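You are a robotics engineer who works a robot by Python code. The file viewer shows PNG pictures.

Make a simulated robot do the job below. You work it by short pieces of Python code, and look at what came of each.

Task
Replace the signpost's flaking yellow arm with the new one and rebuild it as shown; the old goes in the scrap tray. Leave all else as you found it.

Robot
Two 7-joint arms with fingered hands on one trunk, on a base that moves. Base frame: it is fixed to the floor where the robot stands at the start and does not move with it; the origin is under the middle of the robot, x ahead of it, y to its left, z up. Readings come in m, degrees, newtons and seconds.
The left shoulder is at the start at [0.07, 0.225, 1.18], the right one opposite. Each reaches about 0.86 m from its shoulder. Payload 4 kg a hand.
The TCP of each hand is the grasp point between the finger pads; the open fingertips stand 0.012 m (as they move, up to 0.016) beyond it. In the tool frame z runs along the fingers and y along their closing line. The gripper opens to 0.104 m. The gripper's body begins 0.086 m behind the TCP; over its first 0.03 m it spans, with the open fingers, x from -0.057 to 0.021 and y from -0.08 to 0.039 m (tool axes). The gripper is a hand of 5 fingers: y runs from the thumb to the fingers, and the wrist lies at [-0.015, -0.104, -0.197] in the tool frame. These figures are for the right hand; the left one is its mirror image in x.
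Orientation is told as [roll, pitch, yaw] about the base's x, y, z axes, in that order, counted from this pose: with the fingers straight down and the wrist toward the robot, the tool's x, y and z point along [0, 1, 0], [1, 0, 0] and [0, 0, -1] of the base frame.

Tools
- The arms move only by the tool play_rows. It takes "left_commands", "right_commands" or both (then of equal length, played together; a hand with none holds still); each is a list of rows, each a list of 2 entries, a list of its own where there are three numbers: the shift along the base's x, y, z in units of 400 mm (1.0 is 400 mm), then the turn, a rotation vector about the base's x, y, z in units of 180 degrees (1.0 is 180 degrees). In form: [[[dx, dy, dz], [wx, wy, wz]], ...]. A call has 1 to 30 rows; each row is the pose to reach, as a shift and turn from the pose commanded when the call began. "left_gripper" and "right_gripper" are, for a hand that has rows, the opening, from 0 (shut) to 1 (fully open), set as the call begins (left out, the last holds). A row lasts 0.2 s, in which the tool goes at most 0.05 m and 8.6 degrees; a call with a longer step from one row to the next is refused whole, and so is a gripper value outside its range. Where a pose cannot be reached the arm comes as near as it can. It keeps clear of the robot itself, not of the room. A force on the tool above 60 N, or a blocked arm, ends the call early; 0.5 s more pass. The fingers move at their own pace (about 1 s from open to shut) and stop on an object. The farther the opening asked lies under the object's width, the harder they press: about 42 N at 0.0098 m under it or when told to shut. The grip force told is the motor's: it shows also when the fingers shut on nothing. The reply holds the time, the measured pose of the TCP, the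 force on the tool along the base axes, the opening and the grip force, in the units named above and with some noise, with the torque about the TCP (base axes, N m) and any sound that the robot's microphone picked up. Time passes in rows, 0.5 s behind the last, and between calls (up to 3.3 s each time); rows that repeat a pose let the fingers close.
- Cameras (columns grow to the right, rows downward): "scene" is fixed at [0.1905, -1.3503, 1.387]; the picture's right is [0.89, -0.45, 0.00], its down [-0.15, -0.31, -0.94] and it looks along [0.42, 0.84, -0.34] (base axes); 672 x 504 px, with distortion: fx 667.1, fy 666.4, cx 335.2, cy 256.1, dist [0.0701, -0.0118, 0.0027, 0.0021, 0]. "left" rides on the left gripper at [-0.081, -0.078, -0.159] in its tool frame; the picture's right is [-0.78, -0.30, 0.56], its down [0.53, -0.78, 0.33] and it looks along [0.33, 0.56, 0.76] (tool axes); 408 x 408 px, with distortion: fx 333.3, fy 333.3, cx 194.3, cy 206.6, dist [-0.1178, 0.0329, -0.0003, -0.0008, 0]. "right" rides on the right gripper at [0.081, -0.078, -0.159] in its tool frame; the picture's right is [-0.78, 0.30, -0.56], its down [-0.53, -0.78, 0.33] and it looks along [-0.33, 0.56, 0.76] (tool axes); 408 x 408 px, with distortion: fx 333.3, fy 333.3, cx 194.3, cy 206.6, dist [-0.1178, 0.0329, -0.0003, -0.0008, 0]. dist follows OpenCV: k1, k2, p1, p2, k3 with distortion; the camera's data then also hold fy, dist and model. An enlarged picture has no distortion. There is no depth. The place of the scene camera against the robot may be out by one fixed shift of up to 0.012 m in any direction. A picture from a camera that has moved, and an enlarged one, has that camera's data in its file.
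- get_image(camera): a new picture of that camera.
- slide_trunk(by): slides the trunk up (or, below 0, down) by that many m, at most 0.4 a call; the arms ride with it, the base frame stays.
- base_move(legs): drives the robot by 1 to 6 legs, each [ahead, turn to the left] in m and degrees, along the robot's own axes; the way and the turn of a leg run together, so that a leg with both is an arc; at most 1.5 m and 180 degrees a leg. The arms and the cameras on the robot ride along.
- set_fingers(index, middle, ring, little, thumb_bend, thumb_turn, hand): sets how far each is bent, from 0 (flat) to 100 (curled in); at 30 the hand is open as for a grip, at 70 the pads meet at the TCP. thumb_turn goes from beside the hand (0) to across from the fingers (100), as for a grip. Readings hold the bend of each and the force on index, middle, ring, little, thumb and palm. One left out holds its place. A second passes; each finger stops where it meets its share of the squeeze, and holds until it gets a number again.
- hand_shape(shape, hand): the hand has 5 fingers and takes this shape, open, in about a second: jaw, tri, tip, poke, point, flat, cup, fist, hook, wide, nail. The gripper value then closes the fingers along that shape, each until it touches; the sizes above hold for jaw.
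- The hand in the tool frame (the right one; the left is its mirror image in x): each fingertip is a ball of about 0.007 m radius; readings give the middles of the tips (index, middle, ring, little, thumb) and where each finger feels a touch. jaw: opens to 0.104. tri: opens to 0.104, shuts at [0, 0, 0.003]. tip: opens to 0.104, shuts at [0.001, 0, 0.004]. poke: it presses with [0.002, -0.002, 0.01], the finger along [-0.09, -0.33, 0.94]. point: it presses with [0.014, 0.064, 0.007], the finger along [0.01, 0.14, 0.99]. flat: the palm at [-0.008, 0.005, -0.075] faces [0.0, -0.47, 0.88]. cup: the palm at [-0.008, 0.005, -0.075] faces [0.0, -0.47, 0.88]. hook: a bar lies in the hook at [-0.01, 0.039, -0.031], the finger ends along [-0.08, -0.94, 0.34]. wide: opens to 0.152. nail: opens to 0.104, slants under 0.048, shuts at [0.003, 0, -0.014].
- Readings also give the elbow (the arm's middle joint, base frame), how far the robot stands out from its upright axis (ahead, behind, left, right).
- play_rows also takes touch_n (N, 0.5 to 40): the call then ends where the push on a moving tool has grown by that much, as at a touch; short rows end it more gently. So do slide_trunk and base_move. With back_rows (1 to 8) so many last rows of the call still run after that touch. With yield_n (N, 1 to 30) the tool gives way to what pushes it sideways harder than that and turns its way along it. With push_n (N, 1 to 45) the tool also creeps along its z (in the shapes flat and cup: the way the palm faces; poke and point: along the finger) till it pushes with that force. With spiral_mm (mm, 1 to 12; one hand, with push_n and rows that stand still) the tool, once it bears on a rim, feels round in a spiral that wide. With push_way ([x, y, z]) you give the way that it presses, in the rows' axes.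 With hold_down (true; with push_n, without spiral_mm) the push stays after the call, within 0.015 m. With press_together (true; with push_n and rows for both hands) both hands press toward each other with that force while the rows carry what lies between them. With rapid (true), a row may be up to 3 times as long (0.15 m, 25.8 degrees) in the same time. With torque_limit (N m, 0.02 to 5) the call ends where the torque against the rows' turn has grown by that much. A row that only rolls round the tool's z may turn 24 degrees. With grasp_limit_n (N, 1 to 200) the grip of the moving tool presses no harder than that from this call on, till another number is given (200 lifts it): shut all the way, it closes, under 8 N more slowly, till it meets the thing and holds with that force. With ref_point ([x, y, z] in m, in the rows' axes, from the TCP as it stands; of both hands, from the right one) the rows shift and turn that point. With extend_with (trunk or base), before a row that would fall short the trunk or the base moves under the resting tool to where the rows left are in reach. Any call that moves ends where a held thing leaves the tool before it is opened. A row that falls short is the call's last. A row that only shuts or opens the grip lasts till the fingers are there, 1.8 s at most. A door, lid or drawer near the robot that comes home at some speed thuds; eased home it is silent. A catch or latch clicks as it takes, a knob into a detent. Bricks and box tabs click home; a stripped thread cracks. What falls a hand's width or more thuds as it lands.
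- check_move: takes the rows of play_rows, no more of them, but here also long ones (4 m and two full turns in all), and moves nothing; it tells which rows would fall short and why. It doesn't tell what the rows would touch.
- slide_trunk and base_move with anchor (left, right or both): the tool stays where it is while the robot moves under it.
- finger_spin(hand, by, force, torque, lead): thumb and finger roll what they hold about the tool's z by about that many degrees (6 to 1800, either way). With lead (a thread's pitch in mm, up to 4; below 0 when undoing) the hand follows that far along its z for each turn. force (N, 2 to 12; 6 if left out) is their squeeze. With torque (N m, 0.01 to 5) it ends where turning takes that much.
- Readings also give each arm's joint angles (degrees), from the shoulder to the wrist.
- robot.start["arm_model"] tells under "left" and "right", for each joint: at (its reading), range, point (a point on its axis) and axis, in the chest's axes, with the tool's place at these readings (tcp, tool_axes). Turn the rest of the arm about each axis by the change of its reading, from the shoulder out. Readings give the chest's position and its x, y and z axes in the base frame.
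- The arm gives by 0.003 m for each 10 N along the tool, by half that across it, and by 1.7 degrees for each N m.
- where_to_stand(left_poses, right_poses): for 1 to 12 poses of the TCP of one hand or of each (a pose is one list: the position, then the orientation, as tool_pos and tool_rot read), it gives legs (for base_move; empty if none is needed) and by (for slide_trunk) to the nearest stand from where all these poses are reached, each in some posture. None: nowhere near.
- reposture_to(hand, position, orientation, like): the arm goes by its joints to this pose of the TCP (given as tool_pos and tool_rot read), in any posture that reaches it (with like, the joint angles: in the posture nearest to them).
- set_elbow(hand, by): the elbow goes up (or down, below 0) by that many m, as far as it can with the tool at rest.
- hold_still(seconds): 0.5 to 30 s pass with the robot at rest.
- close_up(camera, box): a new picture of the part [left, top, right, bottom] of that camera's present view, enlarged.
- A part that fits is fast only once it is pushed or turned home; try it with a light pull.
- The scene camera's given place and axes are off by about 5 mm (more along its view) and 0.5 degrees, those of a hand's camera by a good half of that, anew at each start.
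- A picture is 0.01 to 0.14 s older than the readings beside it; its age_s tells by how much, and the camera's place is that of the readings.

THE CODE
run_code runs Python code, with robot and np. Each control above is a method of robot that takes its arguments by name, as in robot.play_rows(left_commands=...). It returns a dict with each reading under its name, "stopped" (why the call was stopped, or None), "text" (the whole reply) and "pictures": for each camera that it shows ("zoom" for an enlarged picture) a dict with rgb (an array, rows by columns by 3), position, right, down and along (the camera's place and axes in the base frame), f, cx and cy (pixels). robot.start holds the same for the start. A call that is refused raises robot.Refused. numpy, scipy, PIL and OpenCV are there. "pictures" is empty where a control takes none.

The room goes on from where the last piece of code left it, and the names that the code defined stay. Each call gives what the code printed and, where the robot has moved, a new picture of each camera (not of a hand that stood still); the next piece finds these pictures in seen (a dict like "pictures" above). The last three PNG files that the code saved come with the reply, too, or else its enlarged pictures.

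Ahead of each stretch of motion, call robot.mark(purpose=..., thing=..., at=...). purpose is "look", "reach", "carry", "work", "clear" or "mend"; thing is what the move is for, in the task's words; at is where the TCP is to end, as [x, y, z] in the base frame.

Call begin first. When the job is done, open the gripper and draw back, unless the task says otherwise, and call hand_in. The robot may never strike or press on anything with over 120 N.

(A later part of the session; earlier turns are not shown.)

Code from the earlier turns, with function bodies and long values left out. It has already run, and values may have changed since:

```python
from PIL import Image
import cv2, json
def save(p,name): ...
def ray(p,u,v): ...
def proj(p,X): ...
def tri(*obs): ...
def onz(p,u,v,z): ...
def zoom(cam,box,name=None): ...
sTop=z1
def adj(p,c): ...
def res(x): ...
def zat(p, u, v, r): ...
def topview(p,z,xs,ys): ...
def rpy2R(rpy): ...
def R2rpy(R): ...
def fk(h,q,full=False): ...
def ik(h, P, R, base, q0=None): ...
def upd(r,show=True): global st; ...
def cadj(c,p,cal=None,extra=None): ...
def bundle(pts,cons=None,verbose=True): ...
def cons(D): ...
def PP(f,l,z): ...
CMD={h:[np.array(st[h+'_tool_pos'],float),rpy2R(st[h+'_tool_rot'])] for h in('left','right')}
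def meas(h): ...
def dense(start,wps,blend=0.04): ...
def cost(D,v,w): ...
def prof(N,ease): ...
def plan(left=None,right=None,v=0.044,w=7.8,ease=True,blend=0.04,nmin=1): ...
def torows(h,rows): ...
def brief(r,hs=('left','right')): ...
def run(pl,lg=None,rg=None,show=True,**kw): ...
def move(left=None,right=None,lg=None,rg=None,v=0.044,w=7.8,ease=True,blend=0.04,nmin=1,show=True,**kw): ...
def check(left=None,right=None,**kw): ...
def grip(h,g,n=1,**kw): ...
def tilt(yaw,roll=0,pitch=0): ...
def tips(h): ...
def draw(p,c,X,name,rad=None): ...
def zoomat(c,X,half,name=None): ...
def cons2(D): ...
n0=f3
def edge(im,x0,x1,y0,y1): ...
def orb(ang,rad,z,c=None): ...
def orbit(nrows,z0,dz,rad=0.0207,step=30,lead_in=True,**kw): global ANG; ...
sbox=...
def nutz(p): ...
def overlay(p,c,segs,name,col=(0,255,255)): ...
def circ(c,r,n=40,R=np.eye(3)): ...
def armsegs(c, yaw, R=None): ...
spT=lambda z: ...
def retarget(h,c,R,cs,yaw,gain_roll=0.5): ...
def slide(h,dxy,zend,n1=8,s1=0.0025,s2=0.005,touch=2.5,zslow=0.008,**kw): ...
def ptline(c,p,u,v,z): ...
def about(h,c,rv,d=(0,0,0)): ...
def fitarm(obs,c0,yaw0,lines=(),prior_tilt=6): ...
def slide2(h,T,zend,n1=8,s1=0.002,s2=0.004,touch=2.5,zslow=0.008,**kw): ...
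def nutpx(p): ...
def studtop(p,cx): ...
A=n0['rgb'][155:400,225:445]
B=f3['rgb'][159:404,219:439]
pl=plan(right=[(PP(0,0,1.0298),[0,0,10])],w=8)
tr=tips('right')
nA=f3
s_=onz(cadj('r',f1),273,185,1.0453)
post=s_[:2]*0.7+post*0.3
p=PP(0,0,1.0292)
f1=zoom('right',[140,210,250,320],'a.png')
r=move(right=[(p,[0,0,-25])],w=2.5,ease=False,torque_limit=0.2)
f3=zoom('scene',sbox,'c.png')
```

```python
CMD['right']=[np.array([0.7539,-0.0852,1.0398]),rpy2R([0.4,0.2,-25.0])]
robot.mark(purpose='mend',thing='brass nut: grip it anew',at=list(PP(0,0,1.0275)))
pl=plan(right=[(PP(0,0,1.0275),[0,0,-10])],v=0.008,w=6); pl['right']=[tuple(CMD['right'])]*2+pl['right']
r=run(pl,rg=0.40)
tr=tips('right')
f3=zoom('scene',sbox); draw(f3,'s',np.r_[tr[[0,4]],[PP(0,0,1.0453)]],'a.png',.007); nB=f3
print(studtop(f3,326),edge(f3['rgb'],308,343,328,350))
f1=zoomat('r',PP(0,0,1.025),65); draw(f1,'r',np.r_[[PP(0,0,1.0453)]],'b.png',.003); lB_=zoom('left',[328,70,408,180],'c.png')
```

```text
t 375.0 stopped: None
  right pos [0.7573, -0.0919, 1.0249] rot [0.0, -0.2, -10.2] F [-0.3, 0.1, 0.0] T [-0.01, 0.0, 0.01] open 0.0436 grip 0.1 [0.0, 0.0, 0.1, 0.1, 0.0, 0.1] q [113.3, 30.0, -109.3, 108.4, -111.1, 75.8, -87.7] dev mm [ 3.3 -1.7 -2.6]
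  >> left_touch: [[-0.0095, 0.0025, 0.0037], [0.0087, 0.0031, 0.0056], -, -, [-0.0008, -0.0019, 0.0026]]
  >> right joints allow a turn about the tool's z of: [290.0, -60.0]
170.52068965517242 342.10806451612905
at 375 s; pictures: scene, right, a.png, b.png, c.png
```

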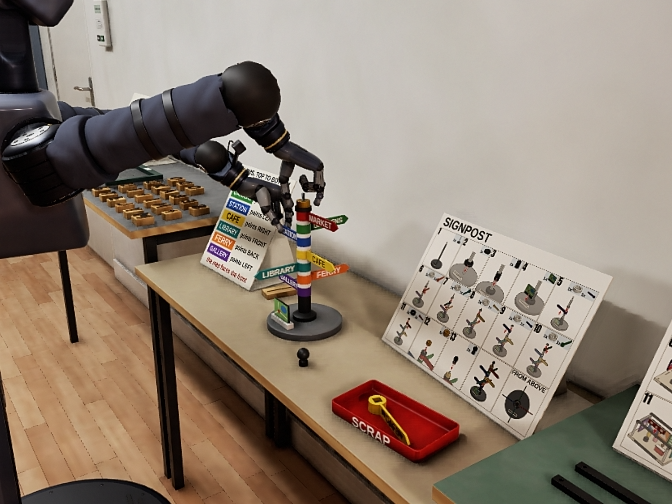

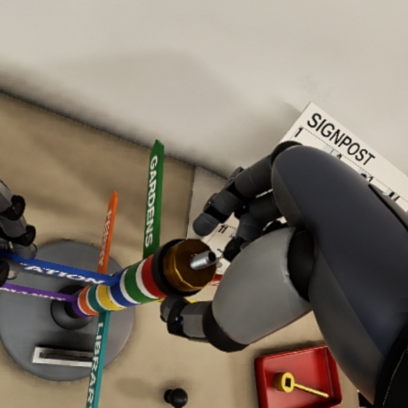

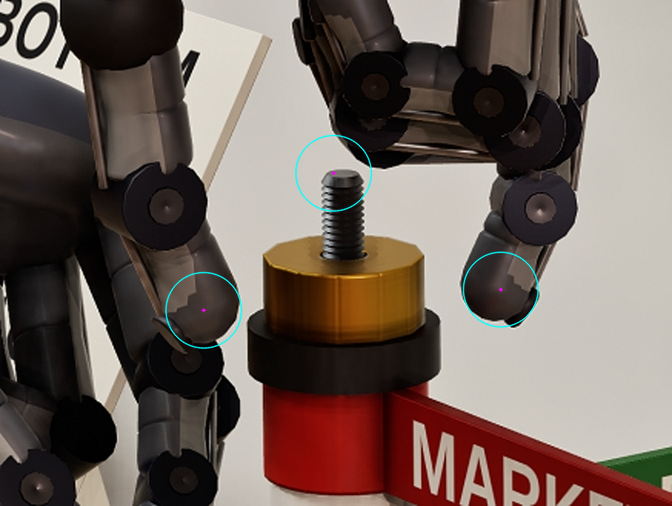

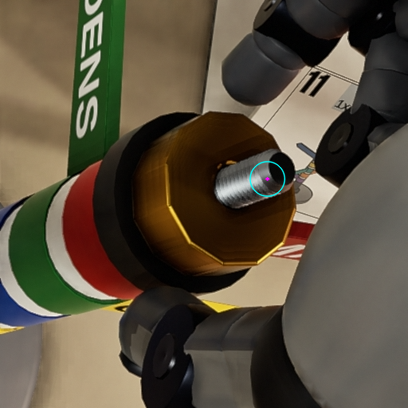

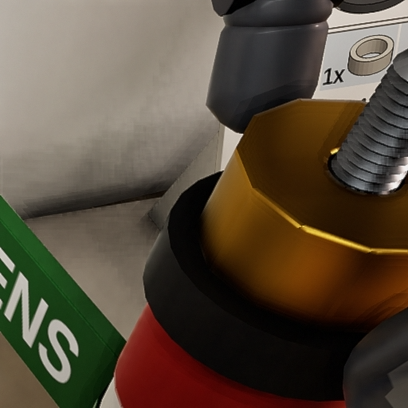

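```python
s_=onz(cadj('r',f1),280,164,1.0453); print(s_, tri((cadj('r',f1),280,164),(cadj('s',f3),342,175)), proj(cadj('s',f3),s_))
post=s_[:2].copy(); CMD['right']=[np.array([0.7569,-0.0917,1.0251]),rpy2R([0,-0.1,-10.1])]
p=PP(0.0003,0,1.0272)
robot.mark(purpose='work',thing='tighten the brass nut',at=list(p))
r=run({'right':[(p,CMD['right'][1])]*6},rg=0,grasp_limit_n=24,show=False)
if r['right_finger forces'][0]<17: r=grip('right',None,n=1,show=False)
brief(r,('right',)); print(r['right_fingertips'])
f1=zoom('right',[140,210,250,320],'a.png')
r=move(right=[(p,[0,0,-30])],w=4,ease=False,torque_limit=0.3); print(r['right_fingertips'],r['left_force'])
if r['stopped']: CMD['right']=[p,meas('right')[1]]
f1b=zoom('right',[140,210,250,320],'b.png'); f3=zoom('scene',sbox,'c.png'); print(studtop(f3,342),edge(f3['rgb'],326,361,328,355))
```

```text
[ 0.7575 -0.0925  1.0453] (array([ 0.7562, -0.0917,  1.0455]), [0.0011, 0.0011]) [[355.5167 173.3292]]
t 377.4 stopped: None
  right pos [0.7577, -0.0923, 1.0285] rot [0.2, -0.3, -10.1] F [5.5, -0.6, -0.6] T [0.16, -0.16, 0.04] open 0.014 grip 23.4 [24.0, 0.1, 0.1, 0.1, 0.4, 0.0] q [113.5, 30.1, -109.2, 108.1, -111.0, 75.8, -88.0] dev mm [-0.1  0.2  1.3]
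  >> left_mean force: [-0.15, -0.22, 0.62]
  >> left_touch: [[-0.0089, 0.0017, 0.0029], [0.0088, 0.0024, 0.0054], -, -, [-0.0007, -0.0012, 0.0029]]
  >> right_mean force: [1.64, 0.35, 3.01]
  >> right_touch: [[0.0021, 0.0127, 0.0044], -, -, -, -]
  >> right joints allow a turn about the tool's z of: [290.0, -60.0]
[[0.0012, 0.0121, 0.0035], [-0.0081, -0.0027, -0.0582], [-0.0254, -0.0049, -0.0648], [-0.0375, -0.0063, -0.0699], [-0.0053, -0.0182, 0.0024]]
t 379.1 stopped: None
  right pos [0.756, -0.0928, 1.0296] rot [0.1, -0.3, -29.9] F [3.1, 1.3, 3.8] T [-0.05, -0.05, 0.03] open 0.0108 grip 24.1 [25.7, 0.0, 0.0, 0.0, 23.3, 0.0] q [113.4, 23.7, -109.1, 103.5, -107.0, 87.5, -71.0] dev mm [-1.8 -0.3  2.4]
  >> left_touch: [[-0.0086, 0.0017, 0.0042], [0.0081, 0.0029, 0.007], -, -, [-0.0003, -0.002, 0.0033]]
  >> right_touch: [[0.0022, 0.0119, 0.0047], -, -, -, [-0.0059, -0.0165, 0.0013]]
  >> right joints allow a turn about the tool's z of: [270.0, -80.0]
[[0.0019, 0.0131, 0.0052], [-0.0081, -0.0027, -0.0582], [-0.0253, -0.0039, -0.066], [-0.0381, -0.0043, -0.0704], [-0.0051, -0.0175, 0.0022]] [0.8, -0.5, -1.0]
168.39432176656152 342.4228222109017
at 379 s; pictures: scene, right, a.png, b.png, c.png
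```

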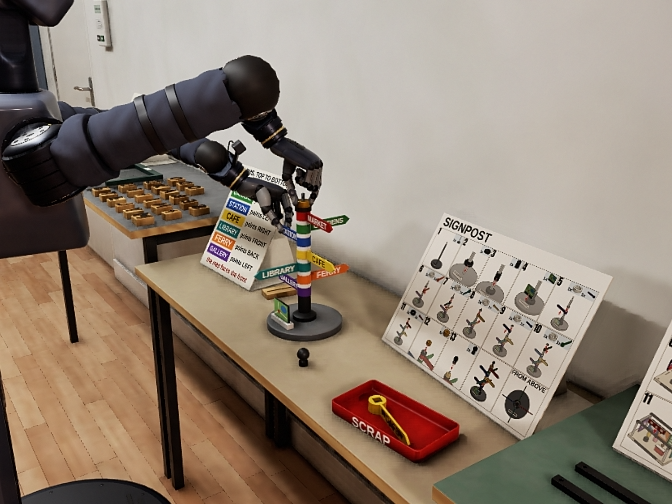

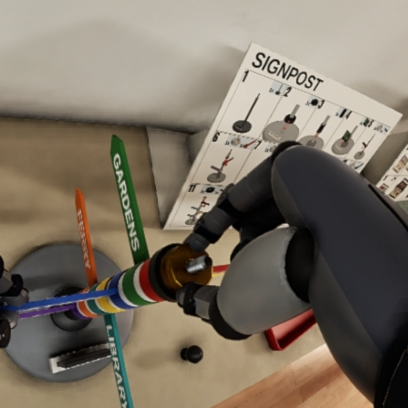

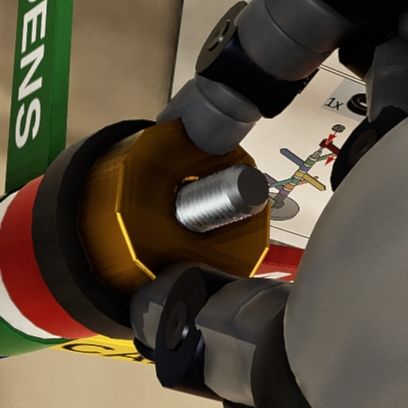

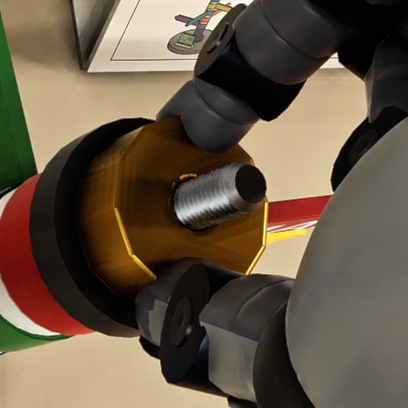

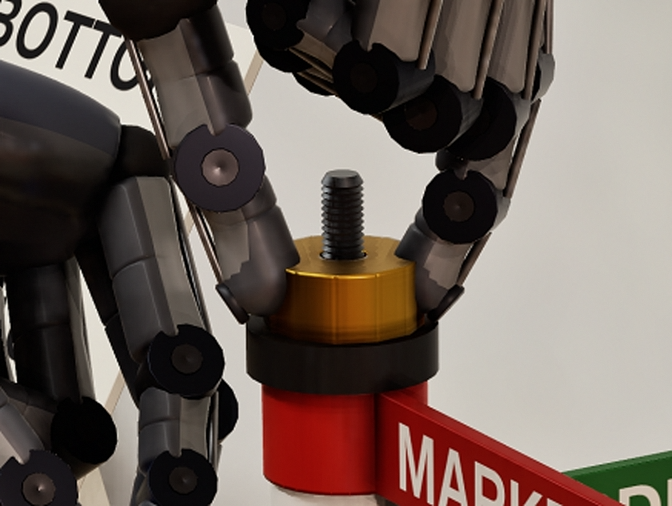

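```python
def prof_(p,cx,w=8):
    g=p['rgb'].astype(float); return g[150:400,cx-w:cx+w+1].mean(1)
def studx(p):
    g=p['rgb'].astype(float).mean(2)[195:225].mean(0); xs=np.arange(300,380); m=np.clip(150-g[300:380],0,None)>20; return int(round(xs[m].mean()))
def sub(y,i):
    a_,b_,c_=y[i-1:i+2]; return i+0.5*(a_-c_)/(a_-2*b_+c_)
for nm,p,cx in(('orig',n0,331),('before 15N',nA,325),('before 24N',nB,342),('now',f3,342)):
    P_=prof_(p,cx); lum=P_.mean(1); br=P_[:,0]-P_[:,2]
    d=-np.diff(lum); i=np.argmax(d[5:30])+5; top=sub(d,i)
    d=np.diff(br); i=np.argmax(d[90:120])+90; hole=sub(d,i)
    d=-np.diff(br); i=np.argmax(d[175:200])+175; bot=sub(d,i)
    d=np.diff(P_[:,0]-P_[:,1]); i=np.argmax(d[230:248])+230; col=sub(d,i)
    print(nm,'top %.2f hole %.2f nutbot %.2f collarbot %.2f'%(top,hole-top,bot-top,col-top), 'f',p['f'])
ims=[p['rgb'][155+dy:400+dy,cx-60:cx+60] for p,cx,dy in((n0,331,0),(nA,325,4),(nB,342,5),(f3,342,5))]
Image.fromarray(cv2.resize(np.hstack(ims),None,fx=2.8,fy=2.8,interpolation=cv2.INTER_CUBIC)).save('a.png')
```

```text
orig top 13.20 hole 105.81 nutbot 175.03 collarbot 227.84 f 7661.7
before 15N top 17.81 hole 89.88 nutbot 173.31 collarbot 224.73 f 7599.0
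before 24N top 18.53 hole 90.73 nutbot 174.39 collarbot 225.73 f 7599.0
now top 18.61 hole 90.57 nutbot 174.40 collarbot 225.48 f 7599.0
at 379 s; pictures: a.png
```

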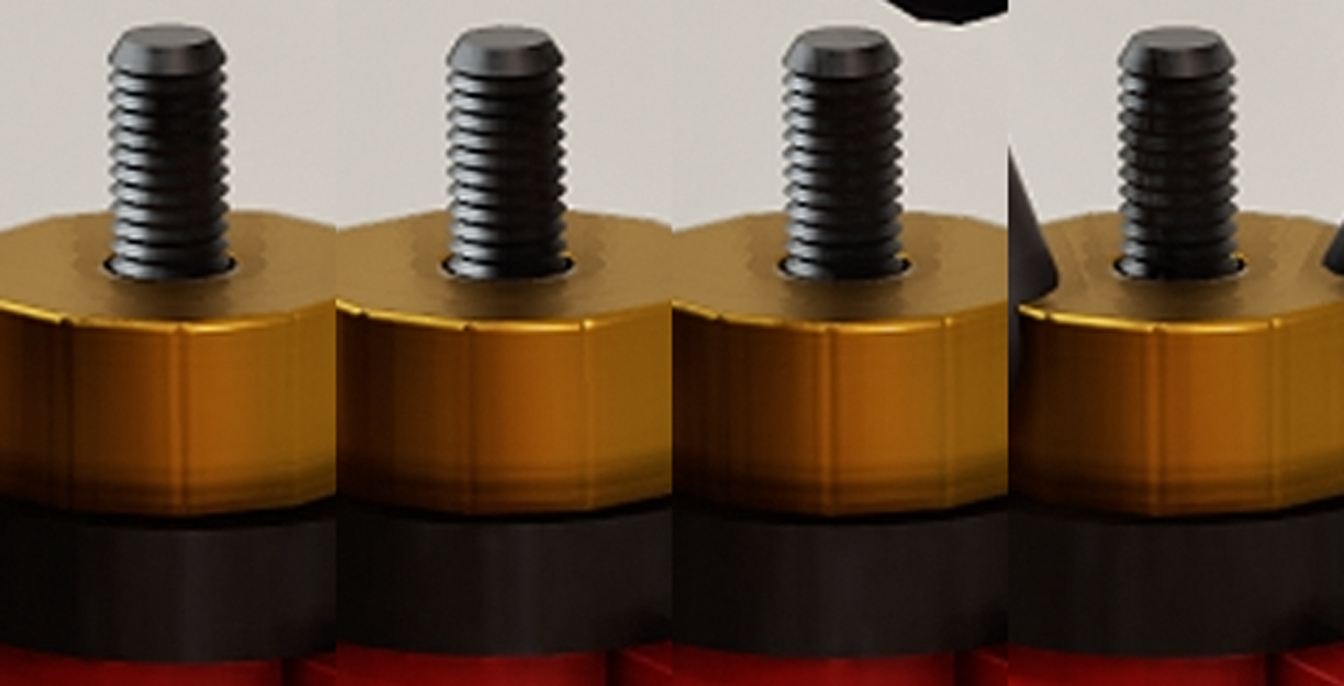

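```python
FINP=np.array([0.6762,-0.2597])
robot.mark(purpose='reach',thing='finial',at=[0.676,-0.26,0.7525])
p0=CMD['right'][0].copy()
pl=plan(right=[(p0+[0,0,0.05],[0,0,-20]),([0.69,-0.25,1.07],[0,0,8.3]),(np.r_[FINP,0.97],None),(np.r_[FINP,0.795],None)],blend=0.04); pl['right']=[tuple(CMD['right'])]*2+pl['right']
r=run(pl,rg=0.38)
fR=zoomat('r',np.r_[FINP,0.765],50,'a.png'); fS=zoomat('s',np.r_[FINP,0.77],24,'b.png'); f3=zoom('scene',sbox,'c.png')
```

```text
t 383.9 stopped: None
  right pos [0.6748, -0.2604, 0.7961] rot [0.0, 0.3, 8.6] F [0.1, 0.2, -0.6] T [0.02, 0.02, 0.0] open 0.0404 grip 0.0 [0.0, 0.1, 0.0, 0.0, 0.1, 0.1] q [85.6, 63.8, -121.3, 118.5, -152.9, 44.5, -101.2] dev mm [-1.4 -0.7  1.1]
  >> left_touch: [[-0.0075, 0.0017, 0.004], [0.0088, 0.0034, 0.0065], -, -, [0.0, -0.0021, 0.0028]]
  >> right joints allow a turn about the tool's z of: [320.0, -30.0]
at 384 s; pictures: scene, right, a.png, b.png, c.png
```

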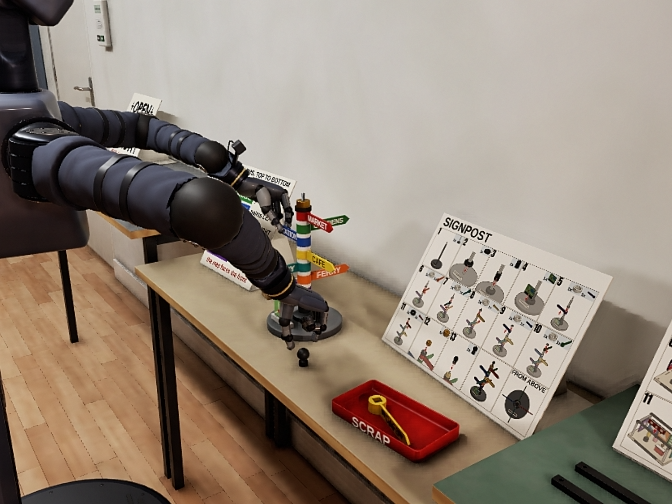

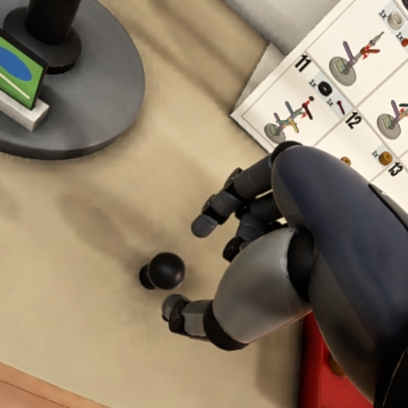

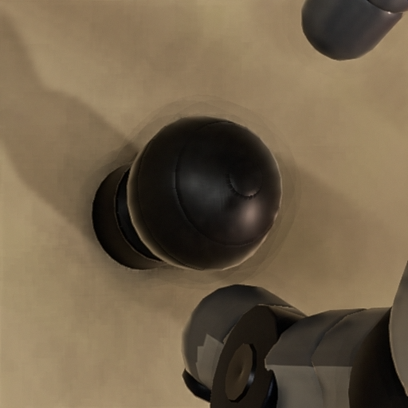

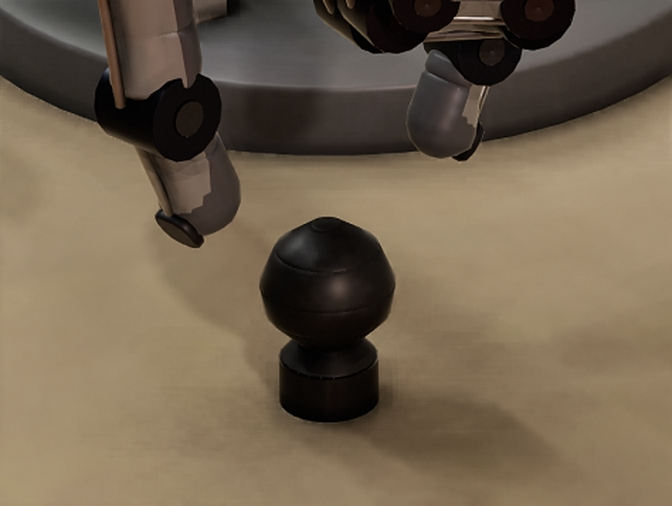

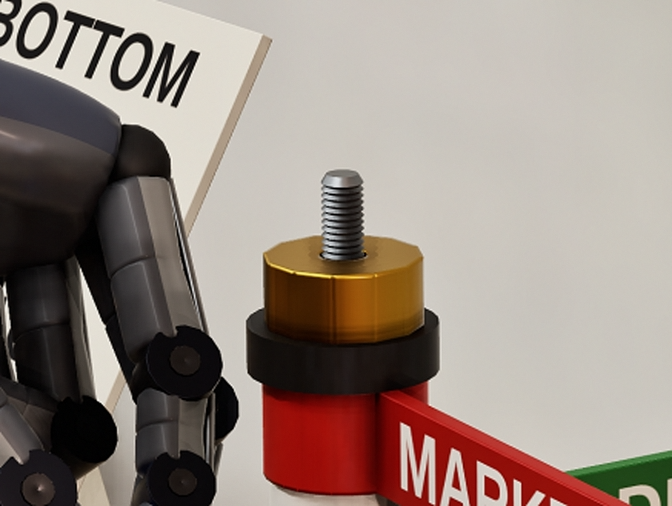

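```python
ft=onz(cadj('r',fR),245,181,0.778); print(ft,tri((cadj('r',fR),245,181),(cadj('s',fS),326,224)))
CMD['right'][0]=CMD['right'][0]+[-0.0007,-0.0004,0.0006]
fxy=ft[:2]+[0.0007+0.0005,0.0003]
r=move(right=[(np.r_[fxy,0.785],None),(np.r_[fxy,0.7528],None)],v=0.01,blend=0.003)
fS=zoomat('s',np.r_[FINP,0.76],22,'b.png')
r=run({'right':[tuple(CMD['right'])]*7},rg=0,grasp_limit_n=5); print(r['right_fingertips'])
fR=zoomat('r',np.r_[FINP,0.76],50,'a.png'); fS=zoomat('s',np.r_[FINP,0.76],22,'c.png')
```

```text
[ 0.6768 -0.2591  0.778 ] (array([ 0.6757, -0.259 ,  0.7771]), [0.0014, 0.0014])
t 385.7 stopped: None
  right pos [0.6778, -0.2583, 0.7526] rot [0.0, 0.3, 8.5] F [-0.4, 0.5, 1.0] T [0.02, -0.01, 0.0] open 0.0404 grip 0.0 [0.3, 0.0, 0.1, 0.1, 0.0, 0.0] q [76.7, 61.2, -117.6, 113.3, -159.0, 42.6, -98.0] dev mm [-0.2  0.5 -0.2]
  >> left_touch: [[-0.0084, 0.003, 0.0051], [0.0081, 0.0025, 0.0058], -, -, [-0.0003, -0.0014, 0.0037]]
  >> right_touch: [[0.0034, 0.0292, 0.0117], -, -, -, -]
  >> right joints allow a turn about the tool's z of: [330.0, -30.0]
t 388.0 stopped: None
  right pos [0.6777, -0.2583, 0.7528] rot [0.0, 0.3, 8.5] F [-0.2, -0.1, -0.4] T [0.04, 0.02, 0.02] open 0.0138 grip 5.4 [5.5, 0.1, 0.1, 0.1, 4.9, 0.1] q [76.7, 61.2, -117.6, 113.4, -159.0, 42.6, -98.0] dev mm [-0.3  0.5  0. ]
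  >> left_mean force: [0.0, 0.1, 0.59]
  >> left_touch: [[-0.0097, 0.0012, 0.004], [0.0088, 0.0028, 0.0064], -, -, [-0.0005, -0.0009, 0.0022]]
  >> right_mean force: [0.05, 0.27, 0.53]
  >> right_touch: [[0.0014, 0.0079, 0.0051], -, -, -, [0.0002, -0.0125, 0.0015]]
  >> right joints allow a turn about the tool's z of: [330.0, -30.0]
[[0.0009, 0.0119, 0.0034], [-0.0083, -0.0038, -0.0559], [-0.0253, -0.0058, -0.0623], [-0.0359, -0.0069, -0.0685], [-0.0007, -0.0174, 0.0028]]
at 388 s; pictures: scene, right, b.png, a.png, c.png
```

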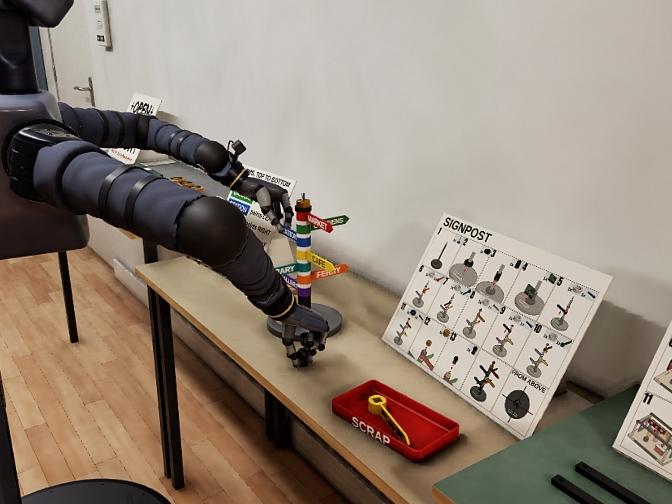

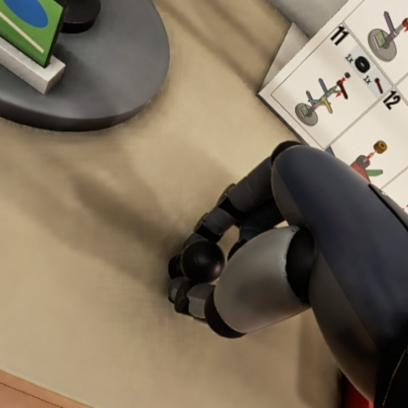

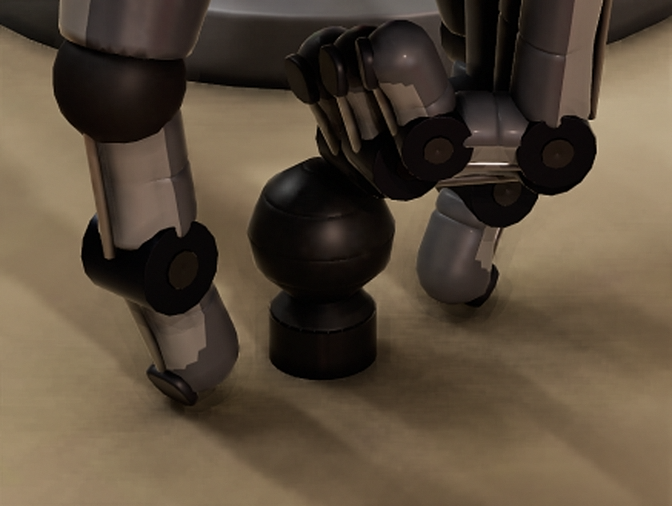

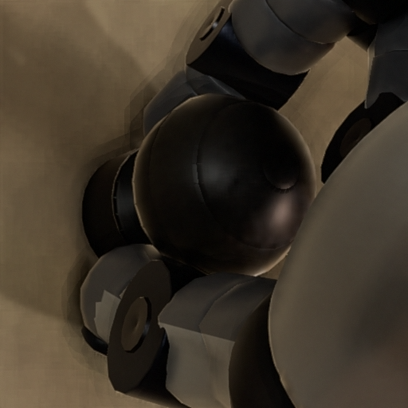

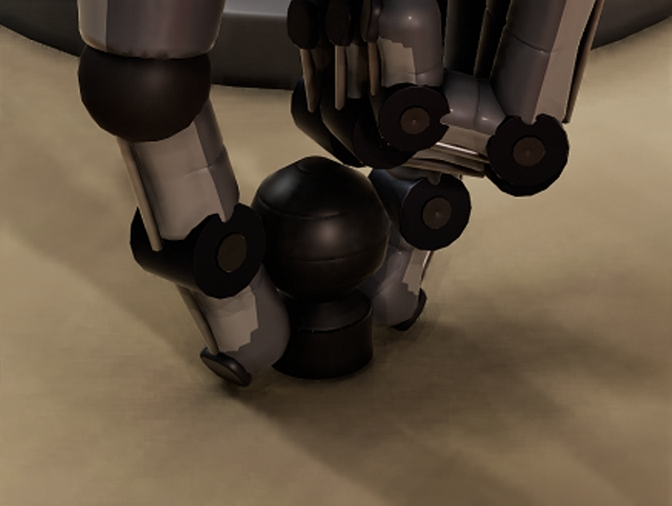

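```python
post=np.array([0.7568,-0.0922])
robot.mark(purpose='carry',thing='finial, onto the stud',at=list(PP(0.002,0,1.048)))
wr=[(np.r_[CMD['right'][0][:2],0.97],None),([0.70,-0.21,1.078],[0,0,8.3]),(PP(0.0023,0,1.078),None),(PP(0.0023,0,1.0625),None)]
r=move(right=wr,blend=0.06); print(r['right_fingertips'])
f2=zoomat('r',PP(0,0,1.055),60,'a.png'); f3=zoomat('s',PP(0,0,1.06),16,'b.png'); f4=zoom('left',[335,10,408,130],'c.png')
```

```text
t 391.1 stopped: None
  right pos [0.7596, -0.0908, 1.0618] rot [0.0, 0.2, 8.5] F [-0.5, 0.3, -0.5] T [-0.01, -0.02, -0.03] open 0.0121 grip 5.1 [4.9, 0.1, 0.0, 0.1, 4.9, 0.1] q [112.5, 35.8, -102.3, 107.1, -106.0, 69.5, -112.4] dev mm [ 0.5  1.1 -0.7]
  >> left_touch: [[-0.0091, 0.0025, 0.0042], [0.0086, 0.0029, 0.0061], -, -, [0.0003, -0.0013, 0.002]]
  >> right_touch: [[0.0013, 0.0087, 0.0043], -, -, -, [-0.0001, -0.0119, 0.0018]]
  >> right joints allow a turn about the tool's z of: [160.0, -40.0]
[[0.0009, 0.0119, 0.0034], [-0.0083, -0.0038, -0.0559], [-0.0254, -0.0048, -0.0643], [-0.0362, -0.0061, -0.0691], [0.0013, -0.0177, 0.0031]]
at 391 s; pictures: scene, right, a.png, b.png, c.png
```

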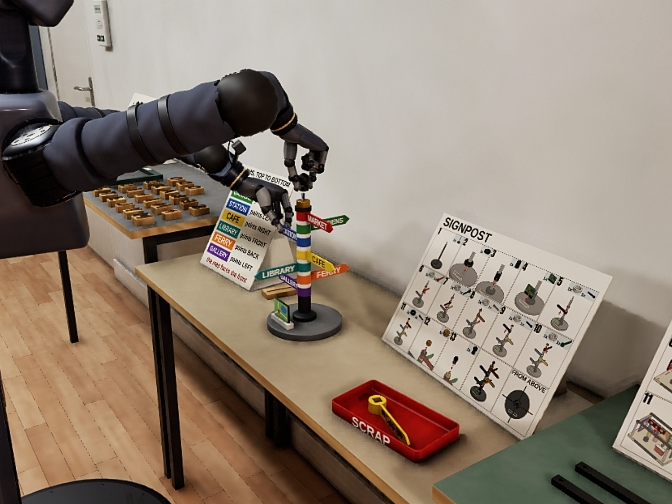

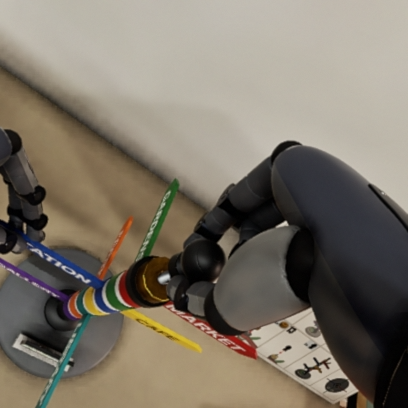

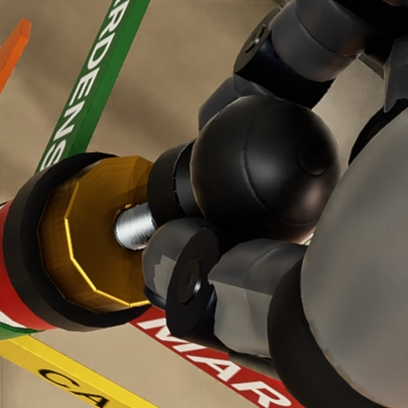

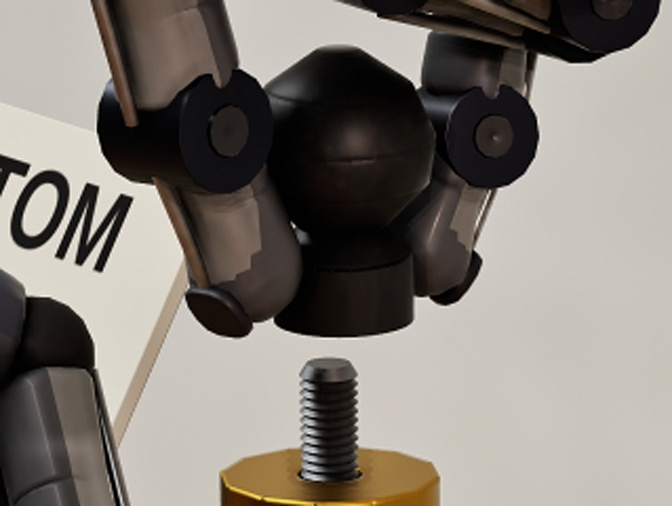

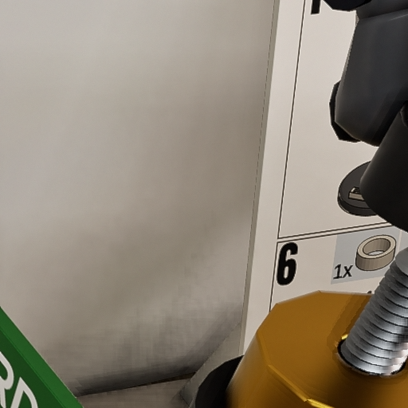

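```python
Rc,Sc=cadj('r',f2),cadj('s',f3); zt=zat(Sc,340,48,0); zb=zat(Sc,344,320,0); print(zt,zb,'stud',zat(Sc,328,364,0))
t_=onz(Rc,313,162,zb+0.0375); bl=onz(Rc,265,168,zb+0.0252); b_=onz(Rc,133,229,1.030); print(t_,bl,b_)
for x in(t_,bl): d=x-b_; print(d*1000,d@[.8948,-.4465,0]*1000)
overlay(f2,'r',[circ(b_,.0044),circ(np.r_[b_[:2],1.036],.004),circ(t_,.003),circ(np.r_[bl[:2],zb],.0095),circ(np.r_[bl[:2],zb+.009],.0095)],'a.png')
```

```text
1.0884 1.0511 stud 1.045
[ 0.7561 -0.0912  1.0886] [ 0.7572 -0.09    1.0763] [ 0.7553 -0.0916  1.03  ]
[ 0.8245  0.3944 58.6   ] 0.5616619788822602
[ 1.8716  1.673  46.3   ] 0.9277203993271426
at 391 s; pictures: a.png
```

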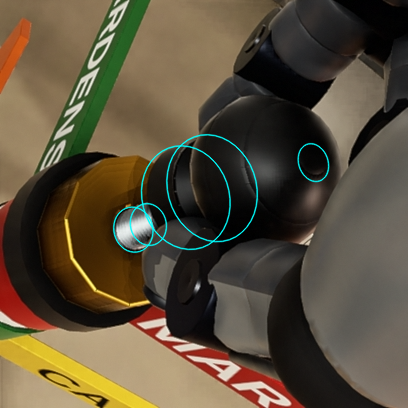

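```python
T=(CMD['right'][0]+[-0.0025,-0.0003,0],CMD['right'][1]); finT=T[0].copy()
r=slide2('right',T,1.0475,n1=20,s1=0.0015,touch=2.5); print(r['right_fingertips'])
f3=zoomat('s',PP(0,0,1.05),16,'b.png'); f4=zoom('left',[335,30,408,150],'c.png')
print('foot bottom now?',[ (v,zat(cadj('s',f3),330,v,0.0095)) for v in (300,320,340)])
```

```text
t 394.3 stopped: stopped in row 12 (right hand): the force on the tool changed by as much as was asked; the commanded pose now lies on the row's line, as far along as the tool got
  right pos [0.7558, -0.0917, 1.0482] rot [0.0, 0.2, 8.5] F [0.1, -1.4, 1.0] T [-0.01, 0.0, -0.01] open 0.0122 grip 5.0 [4.9, 0.0, 0.1, 0.0, 5.0, 0.0] q [111.2, 36.3, -103.0, 108.5, -108.2, 68.7, -110.8] dev mm [0. 0. 0.]
  >> left_touch: [[-0.0091, 0.0023, 0.0039], [0.0077, 0.0033, 0.0052], -, -, [-0.0003, -0.001, 0.0025]]
  >> right_touch: [[0.0014, 0.0079, 0.0045], -, -, -, [0.0, -0.0112, 0.0028]]
  >> right joints allow a turn about the tool's z of: [310.0, -40.0]
  >> stopped in row 12 (right hand): the force on the tool changed by as much as was asked; the commanded pose now lies on the row's line, as far along as the tool got
[[0.0009, 0.0119, 0.0034], [-0.0083, -0.0038, -0.0559], [-0.0254, -0.0048, -0.0643], [-0.0362, -0.0061, -0.0691], [0.0006, -0.0163, 0.003]]
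foot bottom now? [(300, 1.0455), (320, 1.0428), (340, 1.04)]
at 394 s; pictures: scene, right, b.png, c.png
```

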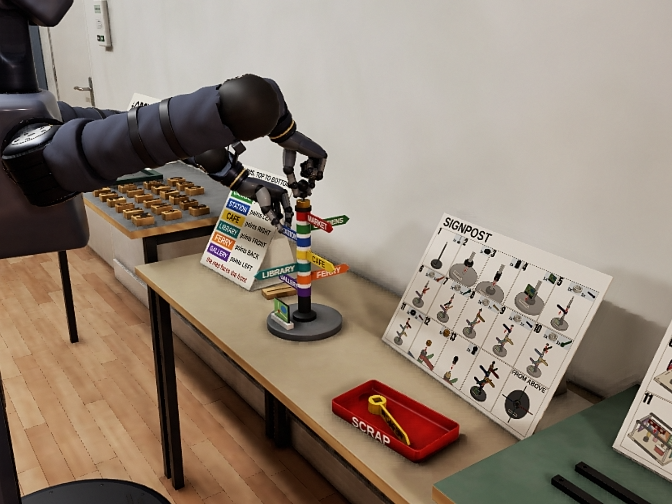

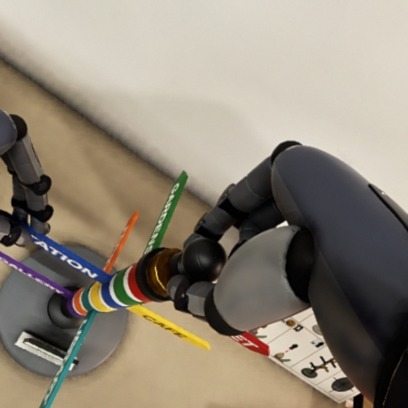

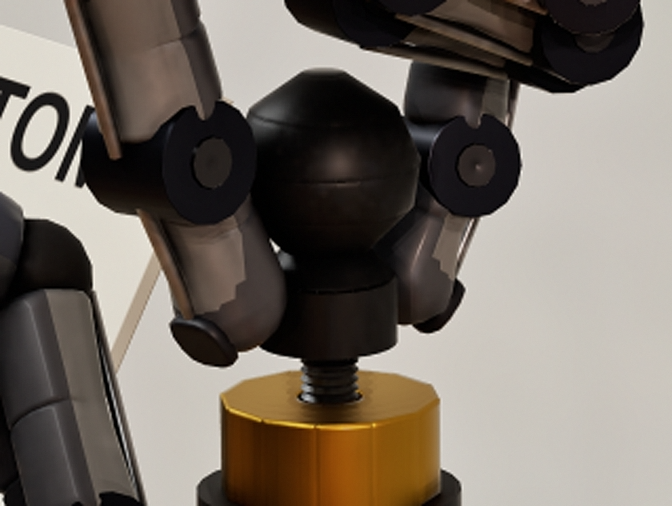

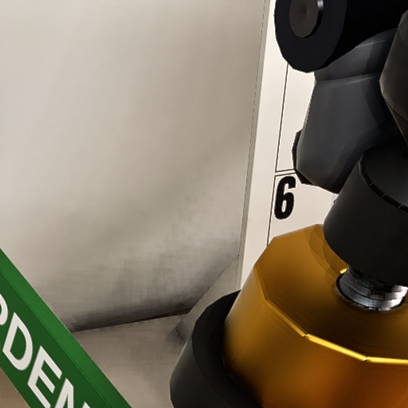

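```python
robot.mark(purpose='work',thing='press the finial home',at=list(PP(0.002,0,1.045)))
p=CMD['right'][0].copy(); R_=CMD['right'][1]
rows=[(p+[0,-0.0004,0],R_)]+[(p+[0,-0.0004,-0.0008*i],R_) for i in range(1,8)]
r=run({'right':rows},rg=0,grasp_limit_n=10,touch_n=9); print(r['right_fingertips'])
f3=zoomat('s',PP(0,0,1.05),16,'b.png'); f4=zoom('left',[335,30,408,150],'c.png')
```

```text
t 396.3 stopped: None
  right pos [0.7555, -0.093, 1.046] rot [0.0, -0.2, 8.5] F [-0.8, -0.6, 6.4] T [-0.03, -0.04, 0.0] open 0.012 grip 10.3 [10.1, 0.0, 0.0, 0.1, 10.1, 0.0] q [110.9, 36.4, -103.1, 108.7, -108.8, 68.4, -110.5] dev mm [-0.3 -0.9  3.4]
  >> left_touch: [[-0.0092, 0.0031, 0.0038], [0.008, 0.0027, 0.0061], -, -, [-0.001, -0.0012, 0.0025]]
  >> right_touch: [[-0.0001, 0.0089, 0.0044], -, -, -, [0.0003, -0.0091, 0.0019]]
  >> right joints allow a turn about the tool's z of: [310.0, -40.0]
[[0.0007, 0.0112, 0.0045], [-0.0085, -0.0013, -0.0576], [-0.0247, -0.0043, -0.0649], [-0.0372, -0.005, -0.0696], [-0.0012, -0.0161, 0.003]]
at 396 s; pictures: scene, b.png, c.png
```

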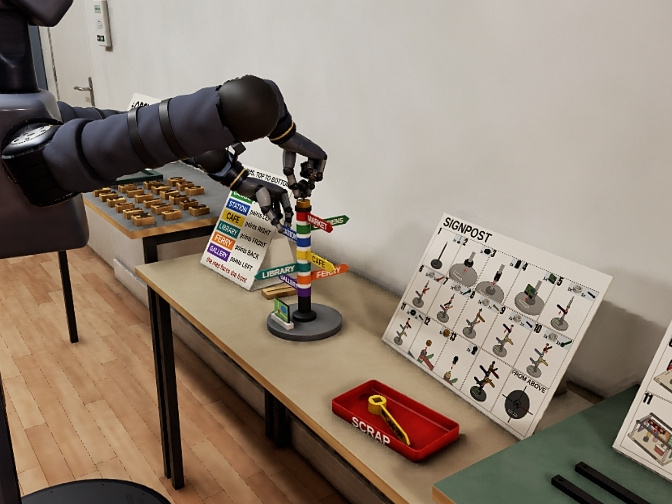

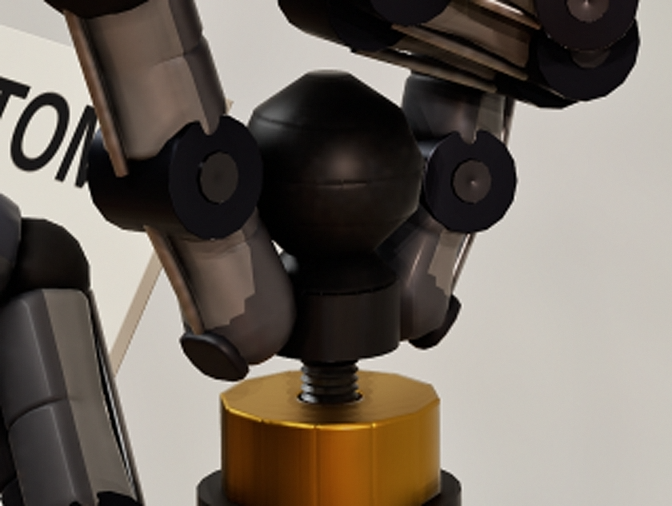

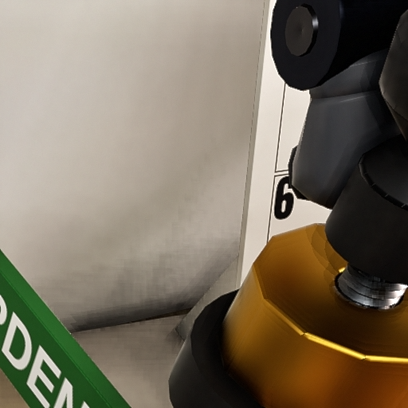

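```python
import inspect
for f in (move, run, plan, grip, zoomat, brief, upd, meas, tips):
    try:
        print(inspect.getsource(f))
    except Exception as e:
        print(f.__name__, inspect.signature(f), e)
print(CMD)
print(meas('right'), meas('left'))
zoomat('s',PP(0,0,1.05),16,'z1')
zoomat('r',PP(0,0,1.045),50,'z2')
```

```text
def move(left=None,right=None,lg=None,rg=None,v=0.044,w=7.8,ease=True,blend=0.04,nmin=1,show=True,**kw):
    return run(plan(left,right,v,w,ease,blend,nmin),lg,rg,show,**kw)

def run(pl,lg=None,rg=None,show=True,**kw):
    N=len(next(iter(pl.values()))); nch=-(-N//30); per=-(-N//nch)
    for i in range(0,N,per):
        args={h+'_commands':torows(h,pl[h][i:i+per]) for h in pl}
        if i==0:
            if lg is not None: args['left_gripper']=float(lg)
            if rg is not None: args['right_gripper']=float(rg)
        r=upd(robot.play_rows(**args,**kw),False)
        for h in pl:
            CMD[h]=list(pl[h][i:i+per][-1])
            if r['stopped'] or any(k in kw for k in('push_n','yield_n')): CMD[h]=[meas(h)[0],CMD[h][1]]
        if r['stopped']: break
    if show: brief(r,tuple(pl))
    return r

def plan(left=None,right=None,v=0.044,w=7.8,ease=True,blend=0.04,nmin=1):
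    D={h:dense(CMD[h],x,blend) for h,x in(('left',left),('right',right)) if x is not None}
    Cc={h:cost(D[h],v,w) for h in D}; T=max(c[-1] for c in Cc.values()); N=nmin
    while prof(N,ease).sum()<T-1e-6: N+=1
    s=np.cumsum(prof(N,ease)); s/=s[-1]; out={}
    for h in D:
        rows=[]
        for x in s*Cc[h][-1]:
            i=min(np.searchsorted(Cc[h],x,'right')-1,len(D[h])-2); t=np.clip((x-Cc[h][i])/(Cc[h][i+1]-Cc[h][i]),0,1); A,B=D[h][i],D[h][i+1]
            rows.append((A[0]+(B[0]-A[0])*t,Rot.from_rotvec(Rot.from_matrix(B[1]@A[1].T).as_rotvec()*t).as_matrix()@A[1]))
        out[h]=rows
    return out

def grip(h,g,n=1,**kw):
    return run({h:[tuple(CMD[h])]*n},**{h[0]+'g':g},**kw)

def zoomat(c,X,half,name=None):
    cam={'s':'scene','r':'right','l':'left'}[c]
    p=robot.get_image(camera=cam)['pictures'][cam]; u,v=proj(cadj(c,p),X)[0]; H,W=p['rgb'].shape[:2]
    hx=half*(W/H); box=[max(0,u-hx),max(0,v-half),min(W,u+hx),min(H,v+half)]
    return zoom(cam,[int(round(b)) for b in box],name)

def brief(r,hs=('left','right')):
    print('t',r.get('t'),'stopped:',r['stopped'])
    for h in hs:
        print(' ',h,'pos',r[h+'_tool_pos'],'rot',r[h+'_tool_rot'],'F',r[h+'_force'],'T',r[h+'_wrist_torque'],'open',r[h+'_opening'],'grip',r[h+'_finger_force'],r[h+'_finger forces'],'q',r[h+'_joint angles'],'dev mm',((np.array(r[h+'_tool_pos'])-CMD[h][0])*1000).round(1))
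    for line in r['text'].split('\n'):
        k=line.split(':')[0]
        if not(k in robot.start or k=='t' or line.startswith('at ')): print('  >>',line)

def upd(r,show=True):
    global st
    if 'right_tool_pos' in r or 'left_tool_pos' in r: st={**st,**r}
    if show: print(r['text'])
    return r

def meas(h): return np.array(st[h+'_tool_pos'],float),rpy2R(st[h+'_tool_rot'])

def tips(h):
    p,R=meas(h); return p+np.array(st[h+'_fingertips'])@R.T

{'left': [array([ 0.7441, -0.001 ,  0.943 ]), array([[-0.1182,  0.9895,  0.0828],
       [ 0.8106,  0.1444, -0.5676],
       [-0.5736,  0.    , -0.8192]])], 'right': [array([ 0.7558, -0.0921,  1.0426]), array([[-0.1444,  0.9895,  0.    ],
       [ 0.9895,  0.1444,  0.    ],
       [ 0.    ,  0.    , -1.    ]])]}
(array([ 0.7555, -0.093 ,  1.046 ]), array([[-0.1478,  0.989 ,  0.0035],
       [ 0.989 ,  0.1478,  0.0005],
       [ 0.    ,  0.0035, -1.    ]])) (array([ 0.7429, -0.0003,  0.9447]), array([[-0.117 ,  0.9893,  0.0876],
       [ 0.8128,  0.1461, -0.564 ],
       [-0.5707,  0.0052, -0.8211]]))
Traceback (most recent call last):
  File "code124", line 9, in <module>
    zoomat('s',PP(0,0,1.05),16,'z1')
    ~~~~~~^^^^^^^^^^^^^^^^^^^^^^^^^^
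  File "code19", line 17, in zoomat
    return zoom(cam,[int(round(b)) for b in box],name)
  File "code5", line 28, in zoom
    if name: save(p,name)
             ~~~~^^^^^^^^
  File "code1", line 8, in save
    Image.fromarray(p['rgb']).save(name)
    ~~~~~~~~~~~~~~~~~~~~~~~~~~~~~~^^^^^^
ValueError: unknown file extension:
at 396 s; pictures: 646_zoom.png
```

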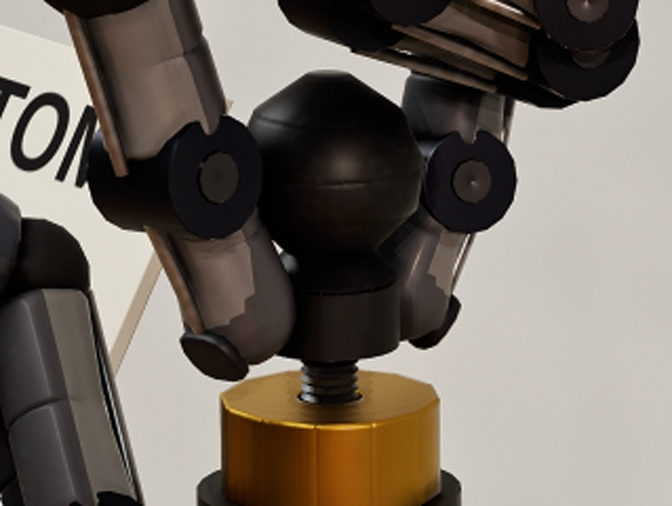

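```python
for n in ('sAll','sTop','sB','n0'):
    p=globals()[n]; print(n,p['rgb'].shape,p['f'],p['cx'],p['cy'],p.get('along'))
print(sbox)
Image.fromarray(sTop['rgb']).save('a.png')
Image.fromarray(n0['rgb']).save('b.png')
zoomat('r',PP(0,0,1.045),50,'z2.png')
```

```text
sAll (506, 672, 3) 1927.8 434.7 248.9 [ 0.4197  0.841  -0.3416]
sTop (506, 672, 3) 4812.9 554.0 621.7 [ 0.4197  0.841  -0.3416]
sB (506, 672, 3) 4824.0 554.1 -136.4 [ 0.4197  0.841  -0.3416]
n0 (506, 672, 3) 7661.7 705.8 897.7 [ 0.4197  0.841  -0.3416]
[273, 178, 332, 222]
at 396 s; pictures: a.png, b.png, z2.png
```

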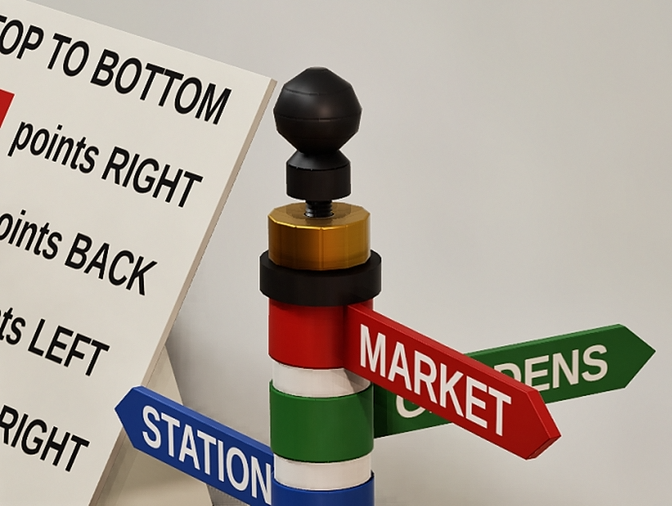

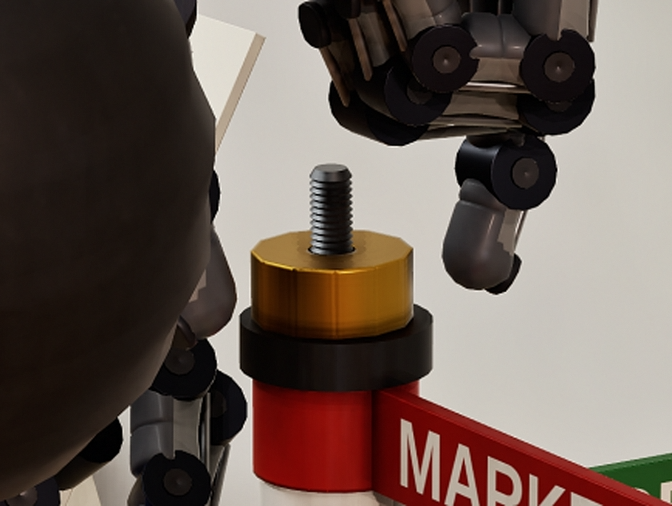

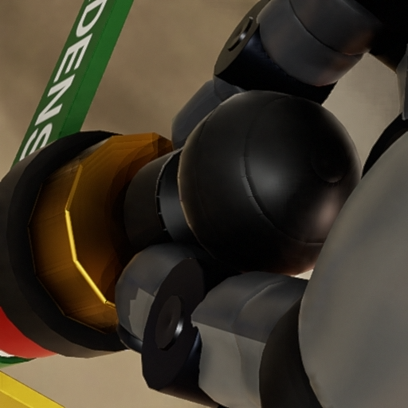

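```python
p=zoom('scene',[258,170,351,240],None)
print(p['f'],p['cx'],p['cy'])
a=Image.fromarray(sTop['rgb']).crop((230,50,410,330)).resize((720,1120),Image.BICUBIC)
b=Image.fromarray(p['rgb']).crop((230,50,410,330)).resize((720,1120),Image.BICUBIC)
o=Image.new('RGB',(1440,1120)); o.paste(a,(0,0)); o.paste(b,(720,0))
arr=np.array(o).astype(float)/255; arr=arr**0.6
Image.fromarray((arr*255).astype('uint8')).save('cmp.png')
```

```text
4812.9 557.5 621.7
at 396 s; pictures: cmp.png
```

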